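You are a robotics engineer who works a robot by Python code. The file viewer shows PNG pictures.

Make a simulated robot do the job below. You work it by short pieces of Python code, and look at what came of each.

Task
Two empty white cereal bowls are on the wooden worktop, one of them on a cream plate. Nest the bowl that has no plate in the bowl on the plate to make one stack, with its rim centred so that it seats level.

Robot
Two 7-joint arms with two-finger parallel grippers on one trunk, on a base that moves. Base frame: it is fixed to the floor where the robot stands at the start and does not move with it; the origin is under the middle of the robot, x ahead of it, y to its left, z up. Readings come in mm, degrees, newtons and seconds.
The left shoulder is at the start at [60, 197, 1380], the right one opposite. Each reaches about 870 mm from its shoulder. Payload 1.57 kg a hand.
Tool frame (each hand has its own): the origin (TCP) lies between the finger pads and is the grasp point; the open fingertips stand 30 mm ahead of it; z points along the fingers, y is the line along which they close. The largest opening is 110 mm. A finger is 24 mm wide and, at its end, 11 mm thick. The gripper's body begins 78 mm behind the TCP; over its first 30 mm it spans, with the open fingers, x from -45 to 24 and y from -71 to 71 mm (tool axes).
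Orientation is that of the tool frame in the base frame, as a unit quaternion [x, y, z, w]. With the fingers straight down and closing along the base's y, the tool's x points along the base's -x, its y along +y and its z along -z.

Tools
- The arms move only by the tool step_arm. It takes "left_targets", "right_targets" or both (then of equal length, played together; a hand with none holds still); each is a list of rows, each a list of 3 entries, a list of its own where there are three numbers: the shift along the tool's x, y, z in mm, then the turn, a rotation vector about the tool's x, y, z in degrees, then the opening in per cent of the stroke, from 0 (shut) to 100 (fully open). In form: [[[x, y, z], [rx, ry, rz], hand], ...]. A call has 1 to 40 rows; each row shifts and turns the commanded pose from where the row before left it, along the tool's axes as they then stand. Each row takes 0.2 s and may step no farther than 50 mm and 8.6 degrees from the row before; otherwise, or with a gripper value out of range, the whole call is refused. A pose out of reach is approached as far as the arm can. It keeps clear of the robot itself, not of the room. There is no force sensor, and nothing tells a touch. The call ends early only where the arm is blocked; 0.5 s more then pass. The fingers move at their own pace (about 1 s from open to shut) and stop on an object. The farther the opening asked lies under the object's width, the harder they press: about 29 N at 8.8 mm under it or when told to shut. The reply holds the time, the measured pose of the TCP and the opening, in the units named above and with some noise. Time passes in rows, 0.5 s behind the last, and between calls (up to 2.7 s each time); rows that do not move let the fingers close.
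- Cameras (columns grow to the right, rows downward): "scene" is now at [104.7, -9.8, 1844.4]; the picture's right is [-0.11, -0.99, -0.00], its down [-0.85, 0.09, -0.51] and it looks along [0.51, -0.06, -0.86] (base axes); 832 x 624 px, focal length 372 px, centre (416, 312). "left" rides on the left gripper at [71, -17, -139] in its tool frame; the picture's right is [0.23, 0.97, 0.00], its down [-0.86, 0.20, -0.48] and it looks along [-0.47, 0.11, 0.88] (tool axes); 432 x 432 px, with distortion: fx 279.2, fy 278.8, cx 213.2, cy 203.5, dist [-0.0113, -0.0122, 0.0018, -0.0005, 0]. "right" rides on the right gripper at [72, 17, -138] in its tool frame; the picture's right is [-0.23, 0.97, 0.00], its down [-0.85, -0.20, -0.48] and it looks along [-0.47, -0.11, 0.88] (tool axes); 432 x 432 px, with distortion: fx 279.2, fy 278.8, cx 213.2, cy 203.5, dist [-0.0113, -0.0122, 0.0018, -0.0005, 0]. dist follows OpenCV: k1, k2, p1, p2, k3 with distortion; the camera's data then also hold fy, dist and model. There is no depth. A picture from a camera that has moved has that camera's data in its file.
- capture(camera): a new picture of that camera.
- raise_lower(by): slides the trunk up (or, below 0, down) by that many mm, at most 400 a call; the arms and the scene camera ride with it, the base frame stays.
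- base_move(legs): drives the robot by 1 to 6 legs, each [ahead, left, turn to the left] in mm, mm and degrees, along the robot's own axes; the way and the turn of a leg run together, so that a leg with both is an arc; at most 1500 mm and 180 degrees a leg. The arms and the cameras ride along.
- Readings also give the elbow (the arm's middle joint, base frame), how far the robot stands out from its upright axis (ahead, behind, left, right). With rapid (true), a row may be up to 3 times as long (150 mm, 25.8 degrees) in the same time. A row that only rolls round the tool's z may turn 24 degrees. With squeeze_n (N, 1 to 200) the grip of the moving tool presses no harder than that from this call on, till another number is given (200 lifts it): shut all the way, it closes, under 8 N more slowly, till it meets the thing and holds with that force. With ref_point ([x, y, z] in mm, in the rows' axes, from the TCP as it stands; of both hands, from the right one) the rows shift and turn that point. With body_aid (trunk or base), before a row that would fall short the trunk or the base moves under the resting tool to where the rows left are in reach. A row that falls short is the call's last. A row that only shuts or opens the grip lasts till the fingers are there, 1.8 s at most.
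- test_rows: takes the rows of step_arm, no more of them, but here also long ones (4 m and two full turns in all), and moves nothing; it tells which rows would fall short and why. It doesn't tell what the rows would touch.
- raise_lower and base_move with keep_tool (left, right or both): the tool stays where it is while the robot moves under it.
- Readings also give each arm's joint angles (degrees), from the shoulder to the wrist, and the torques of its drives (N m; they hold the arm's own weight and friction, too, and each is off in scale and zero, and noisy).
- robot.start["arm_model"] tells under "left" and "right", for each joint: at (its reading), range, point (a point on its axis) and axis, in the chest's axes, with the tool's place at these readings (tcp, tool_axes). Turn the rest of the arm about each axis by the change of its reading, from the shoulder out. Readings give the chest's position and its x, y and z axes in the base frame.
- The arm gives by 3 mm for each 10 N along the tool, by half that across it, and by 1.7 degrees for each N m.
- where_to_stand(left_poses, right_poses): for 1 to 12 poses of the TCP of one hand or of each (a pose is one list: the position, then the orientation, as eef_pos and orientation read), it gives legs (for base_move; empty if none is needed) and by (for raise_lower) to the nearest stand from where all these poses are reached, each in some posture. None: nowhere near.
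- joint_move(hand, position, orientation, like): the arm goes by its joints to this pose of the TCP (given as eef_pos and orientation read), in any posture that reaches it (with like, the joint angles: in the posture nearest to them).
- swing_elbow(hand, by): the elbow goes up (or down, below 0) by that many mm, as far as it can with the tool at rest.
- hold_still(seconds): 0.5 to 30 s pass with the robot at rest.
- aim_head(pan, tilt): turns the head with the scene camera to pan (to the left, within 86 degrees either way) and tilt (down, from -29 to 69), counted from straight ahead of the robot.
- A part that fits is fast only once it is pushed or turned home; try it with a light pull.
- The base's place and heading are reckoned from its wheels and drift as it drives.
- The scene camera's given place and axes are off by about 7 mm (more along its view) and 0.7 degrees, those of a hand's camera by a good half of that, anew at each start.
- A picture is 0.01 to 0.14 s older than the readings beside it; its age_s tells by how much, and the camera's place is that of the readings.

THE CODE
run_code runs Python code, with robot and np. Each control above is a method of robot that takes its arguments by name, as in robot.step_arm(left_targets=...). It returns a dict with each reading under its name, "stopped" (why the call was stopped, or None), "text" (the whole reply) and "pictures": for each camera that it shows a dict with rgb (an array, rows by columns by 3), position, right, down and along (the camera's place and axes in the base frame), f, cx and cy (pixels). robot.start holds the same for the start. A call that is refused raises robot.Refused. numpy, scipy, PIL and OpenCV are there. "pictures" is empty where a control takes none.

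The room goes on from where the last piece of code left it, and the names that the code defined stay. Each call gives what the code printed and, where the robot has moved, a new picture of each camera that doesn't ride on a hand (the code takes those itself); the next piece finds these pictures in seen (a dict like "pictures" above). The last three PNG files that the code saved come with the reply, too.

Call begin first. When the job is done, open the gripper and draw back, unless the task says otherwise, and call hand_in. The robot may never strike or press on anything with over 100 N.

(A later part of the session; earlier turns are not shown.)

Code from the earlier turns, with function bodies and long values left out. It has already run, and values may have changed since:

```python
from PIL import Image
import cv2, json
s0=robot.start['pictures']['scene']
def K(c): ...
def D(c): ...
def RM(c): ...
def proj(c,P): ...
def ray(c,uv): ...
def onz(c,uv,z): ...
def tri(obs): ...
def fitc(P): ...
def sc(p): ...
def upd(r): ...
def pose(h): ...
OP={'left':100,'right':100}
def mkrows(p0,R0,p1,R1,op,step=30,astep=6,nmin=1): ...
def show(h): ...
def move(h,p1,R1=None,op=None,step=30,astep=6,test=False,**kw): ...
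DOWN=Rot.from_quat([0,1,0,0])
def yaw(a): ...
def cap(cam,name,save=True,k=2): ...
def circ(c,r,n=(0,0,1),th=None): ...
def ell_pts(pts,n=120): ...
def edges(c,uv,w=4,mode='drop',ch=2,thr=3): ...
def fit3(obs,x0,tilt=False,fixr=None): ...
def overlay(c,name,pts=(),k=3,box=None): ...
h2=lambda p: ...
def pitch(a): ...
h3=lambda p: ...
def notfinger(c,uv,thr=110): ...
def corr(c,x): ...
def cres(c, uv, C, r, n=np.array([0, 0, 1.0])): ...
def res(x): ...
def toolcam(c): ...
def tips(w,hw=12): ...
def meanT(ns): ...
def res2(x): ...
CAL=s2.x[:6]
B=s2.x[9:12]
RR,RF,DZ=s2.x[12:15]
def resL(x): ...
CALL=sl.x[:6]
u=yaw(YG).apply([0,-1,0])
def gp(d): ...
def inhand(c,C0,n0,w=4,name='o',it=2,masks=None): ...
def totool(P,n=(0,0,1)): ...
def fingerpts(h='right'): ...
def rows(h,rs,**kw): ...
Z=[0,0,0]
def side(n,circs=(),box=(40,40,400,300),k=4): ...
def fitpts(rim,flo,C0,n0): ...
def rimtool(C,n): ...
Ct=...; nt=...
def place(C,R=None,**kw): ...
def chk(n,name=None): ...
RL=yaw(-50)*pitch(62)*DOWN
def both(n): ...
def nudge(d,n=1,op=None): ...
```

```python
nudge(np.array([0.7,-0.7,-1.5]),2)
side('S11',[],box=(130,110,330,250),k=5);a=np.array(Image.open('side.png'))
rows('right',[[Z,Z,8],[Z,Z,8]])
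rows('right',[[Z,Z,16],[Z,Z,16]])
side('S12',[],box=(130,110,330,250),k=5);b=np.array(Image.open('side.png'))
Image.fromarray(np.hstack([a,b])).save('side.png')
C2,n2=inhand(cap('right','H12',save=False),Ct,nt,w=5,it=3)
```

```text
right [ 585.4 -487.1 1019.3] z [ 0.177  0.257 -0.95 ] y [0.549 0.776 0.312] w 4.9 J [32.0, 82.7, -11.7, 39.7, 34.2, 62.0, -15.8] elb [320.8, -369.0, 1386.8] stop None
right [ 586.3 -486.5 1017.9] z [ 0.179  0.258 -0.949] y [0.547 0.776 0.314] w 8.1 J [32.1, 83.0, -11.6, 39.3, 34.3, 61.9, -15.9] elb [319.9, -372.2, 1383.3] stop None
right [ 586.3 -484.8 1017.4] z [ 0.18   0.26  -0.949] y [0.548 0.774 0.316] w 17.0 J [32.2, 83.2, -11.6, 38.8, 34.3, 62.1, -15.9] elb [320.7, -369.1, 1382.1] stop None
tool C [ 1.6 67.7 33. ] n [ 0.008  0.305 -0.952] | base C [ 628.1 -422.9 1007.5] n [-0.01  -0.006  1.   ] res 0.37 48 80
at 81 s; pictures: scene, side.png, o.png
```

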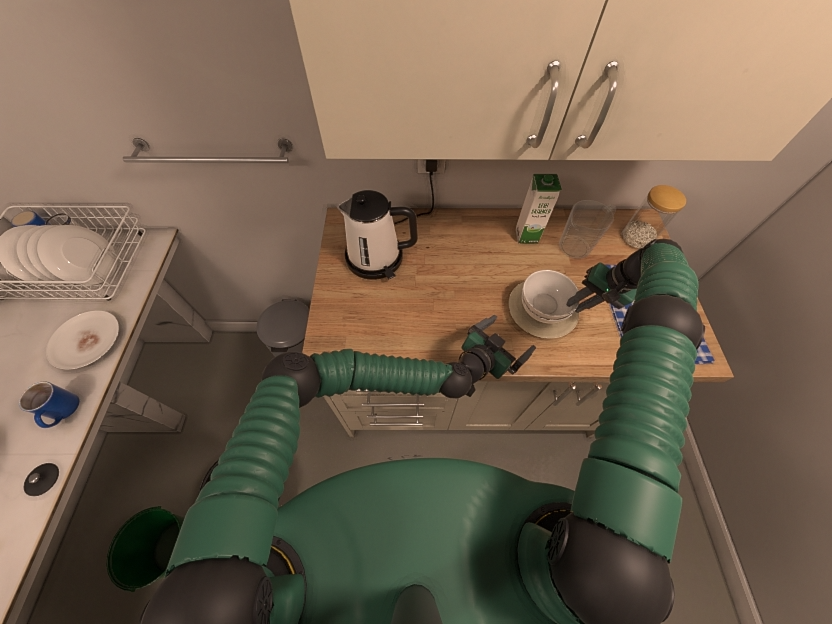

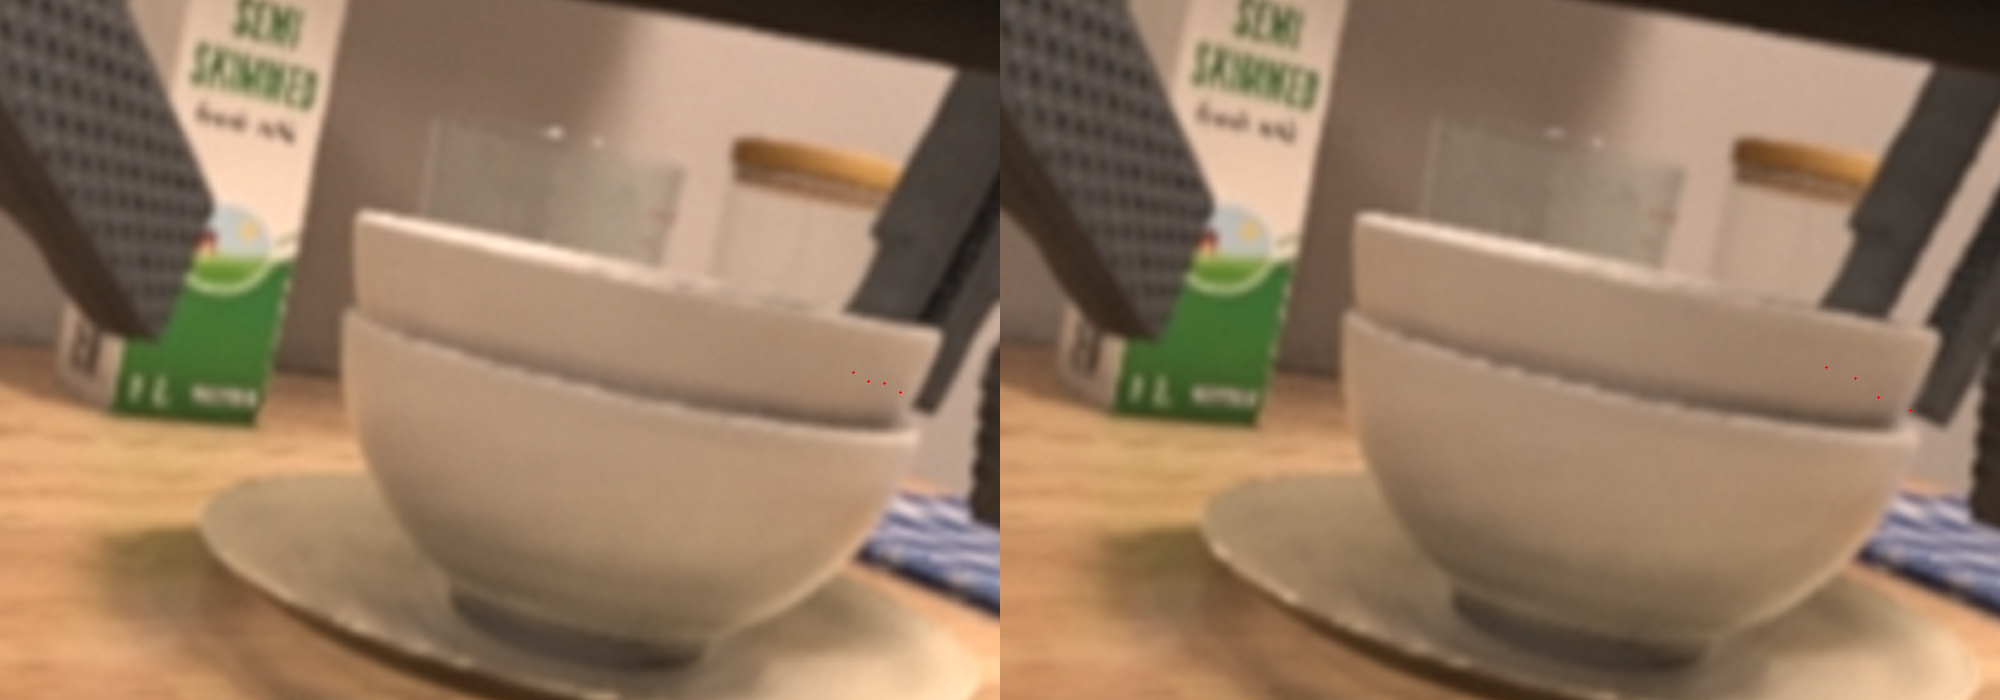

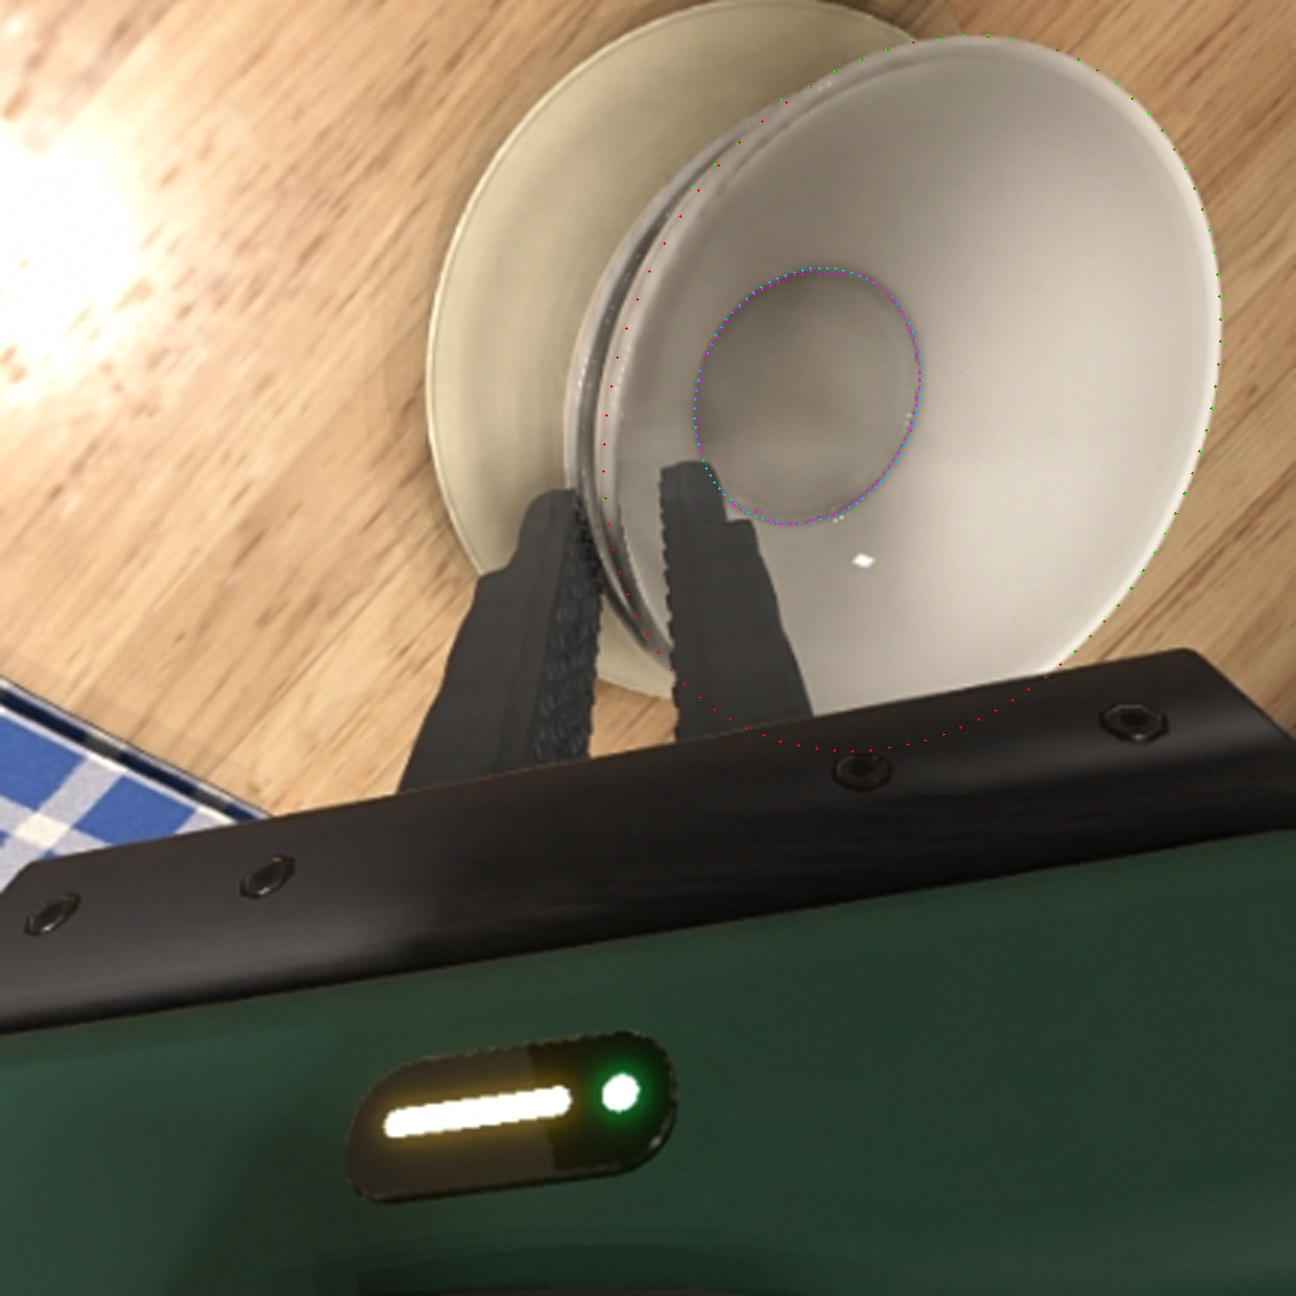

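```python
rows('right',[[[0,0,-3],Z,24],[[0,0,-7],Z,28],[[0,0,-10],Z,28],[[0,0,-15],Z,28],[[0,0,-25],Z,28]])
move('right',[570,-440,1130],yaw(-5)*pitch(5)*DOWN,op=100)
T=np.array([629,-424,1008.])
Cf,nf=inhand(cap('right','F1',save=False),*totool(T),w=5,it=3,name='o')
side('S13',[],box=(110,100,350,270),k=5);a=np.array(Image.open('side.png'))
move('left',[600,-215,1015],yaw(-82)*pitch(62)*DOWN,test=True)
```

```text
right [ 576.5 -501.1 1075.9] z [ 0.179  0.25  -0.952] y [0.549 0.777 0.308] w 30.8 J [33.1, 74.0, -11.9, 46.6, 33.2, 64.0, -17.3] elb [311.7, -370.8, 1434.1] stop None
right [ 568.9 -439.5 1128.1] z [ 0.088 -0.006 -0.996] y [0.088 0.996 0.002] w 110.0 J [15.7, 55.7, -18.1, 73.1, 22.1, 49.8, -34.5] elb [322.7, -281.6, 1528.3] stop None
tool C [-46.9  20.8 123.6] n [-0.085 -0.007 -0.996] | base C [ 628.1 -423.7 1009.2] n [-0.004 -0.009  1.   ] res 0.1 75 90
every row is in reach
at 85 s; pictures: scene, o.png, side.png
```

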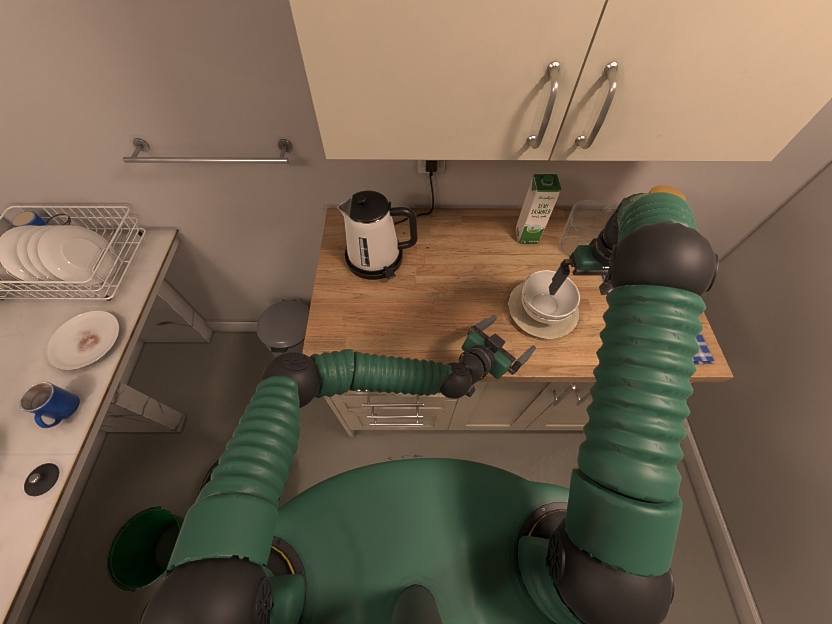

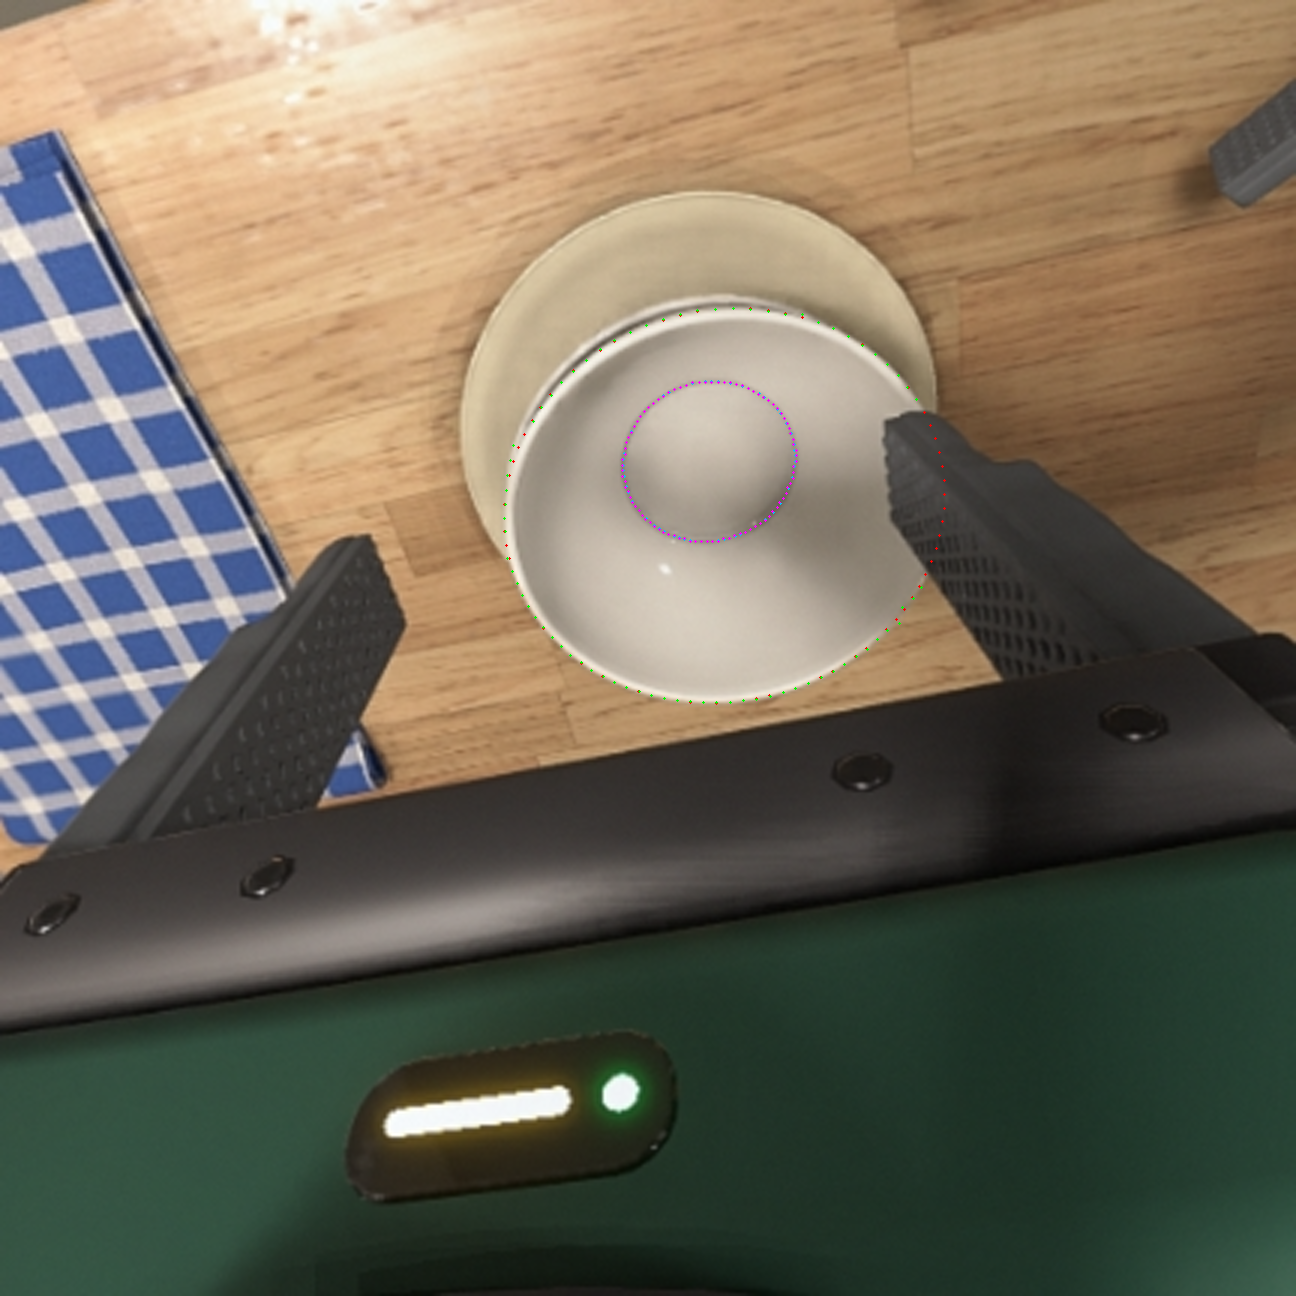

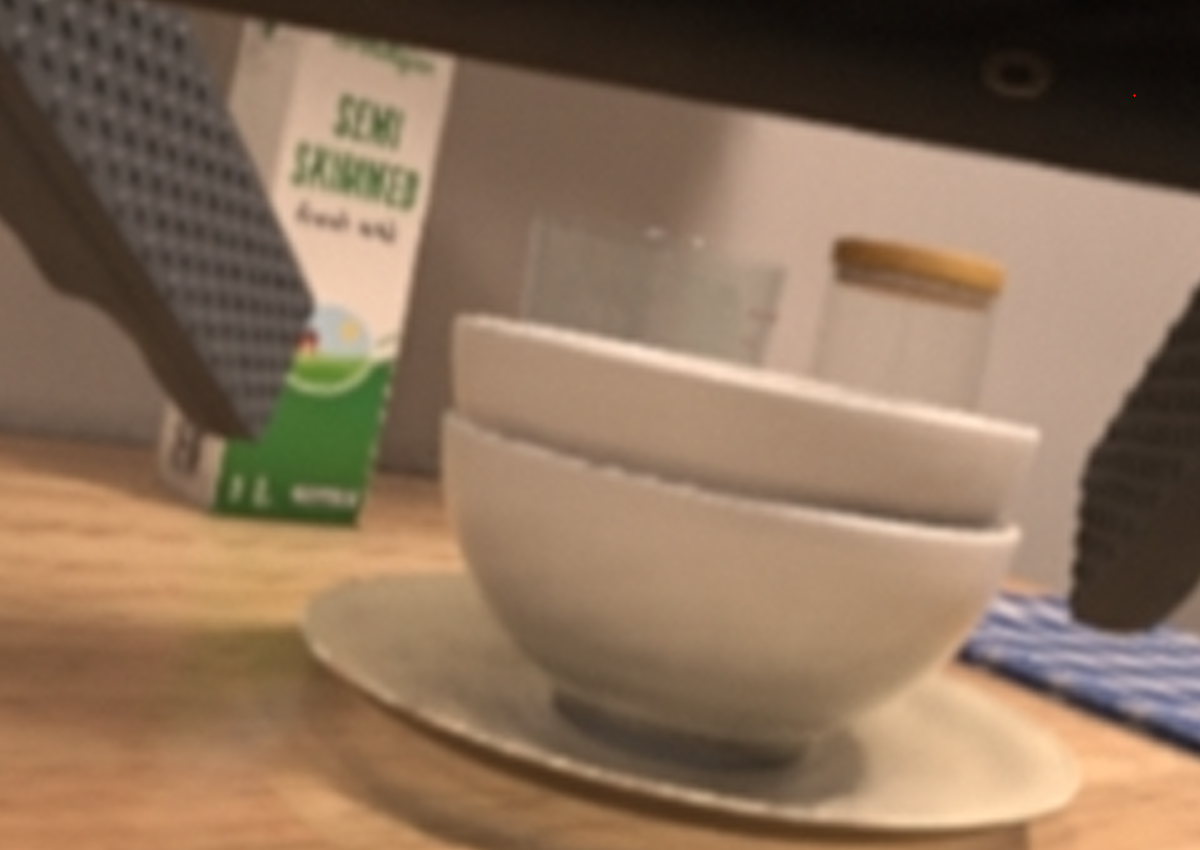

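```python
move('right',[400,-430,1200],DOWN)
move('left',[590,-220,1018],yaw(-80)*pitch(62)*DOWN,step=20)
c=corr(cap('left','S14',save=False),CALL)
im=overlay(c,None,[proj(c,circ([628.5,-424,1008.5],RR)),proj(c,circ([628.5,-424,986],RR))],6,(110,100,350,270));Image.fromarray(im[::-1,::-1]).save('side.png')
move('left',[480,-60,1100],yaw(-55)*pitch(45)*DOWN)
move('left',[400,200,1200],yaw(-20)*pitch(10)*DOWN)
robot.hold_still(seconds=2)
c=cap('scene','end',save=False)
Image.fromarray(np.vstack([cv2.resize(x['rgb'][160:400,290:740],None,fx=3,fy=3,interpolation=cv2.INTER_CUBIC) for x in (s0,c)])).save('cmp.png')
```

```text
right [ 400.3 -433.5 1199.7] z [ 0.002  0.004 -1.   ] y [-0.004  1.     0.004] w 110.0 J [16.1, 28.2, -23.2, 109.6, 15.7, 45.1, -48.2] elb [223.0, -258.7, 1638.4] stop None
left [ 588.8 -220.4 1017.8] z [ 0.153 -0.868 -0.472] y [ 0.984  0.175 -0.003] w 109.9 J [5.0, 106.4, 67.3, 54.8, -8.2, 23.4, -95.4] elb [357.7, 192.9, 1277.9] stop None
left [ 481.8  -58.7 1099.8] z [ 0.403 -0.578 -0.71 ] y [0.822 0.57  0.002] w 109.9 J [25.5, 65.2, 50.4, 123.2, 13.7, -22.8, -77.7] elb [334.4, 295.5, 1495.3] stop None
left [ 397.5  199.2 1199.8] z [ 0.166 -0.057 -0.984] y [0.338 0.941 0.002] w 109.9 J [-5.2, 11.8, -9.1, 135.6, 14.4, 24.0, -36.1] elb [158.7, 196.8, 1684.8] stop None
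at 96 s; pictures: scene, side.png, cmp.png
```

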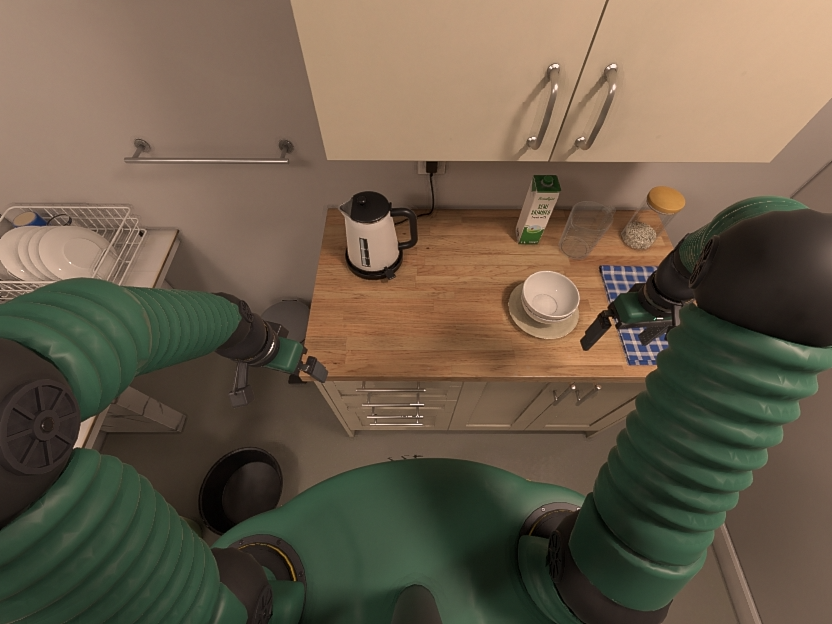

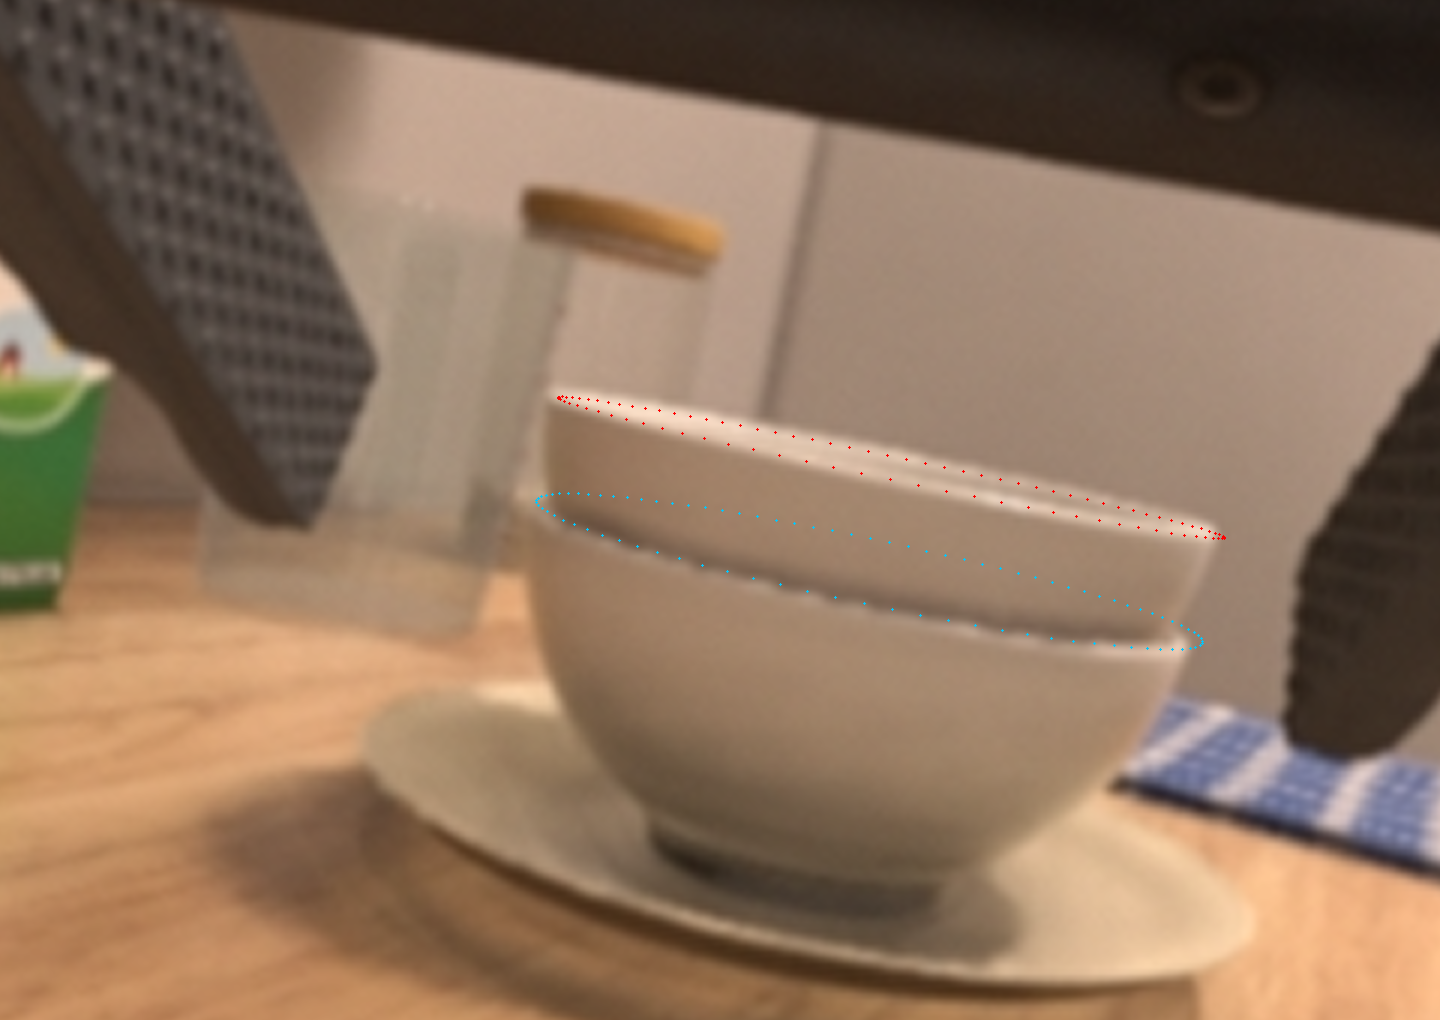

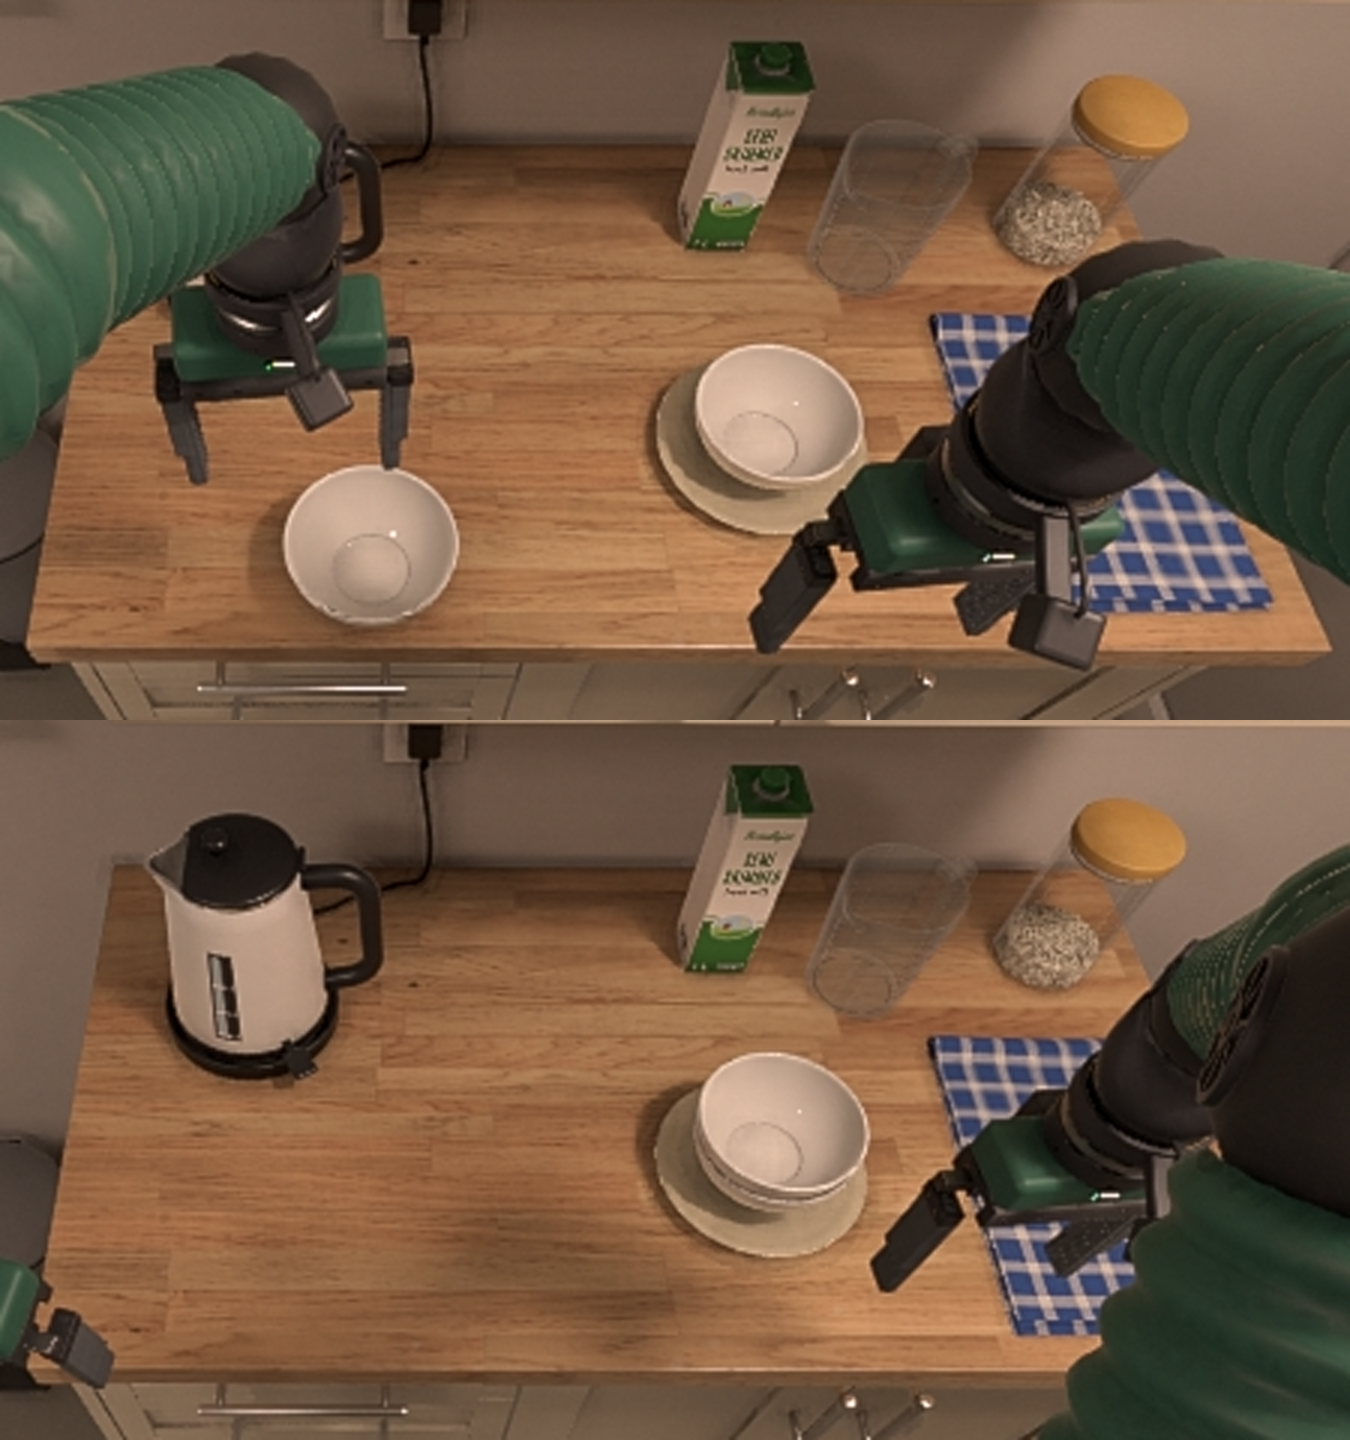

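Request:
hand_in()

```text
Handed in.
```

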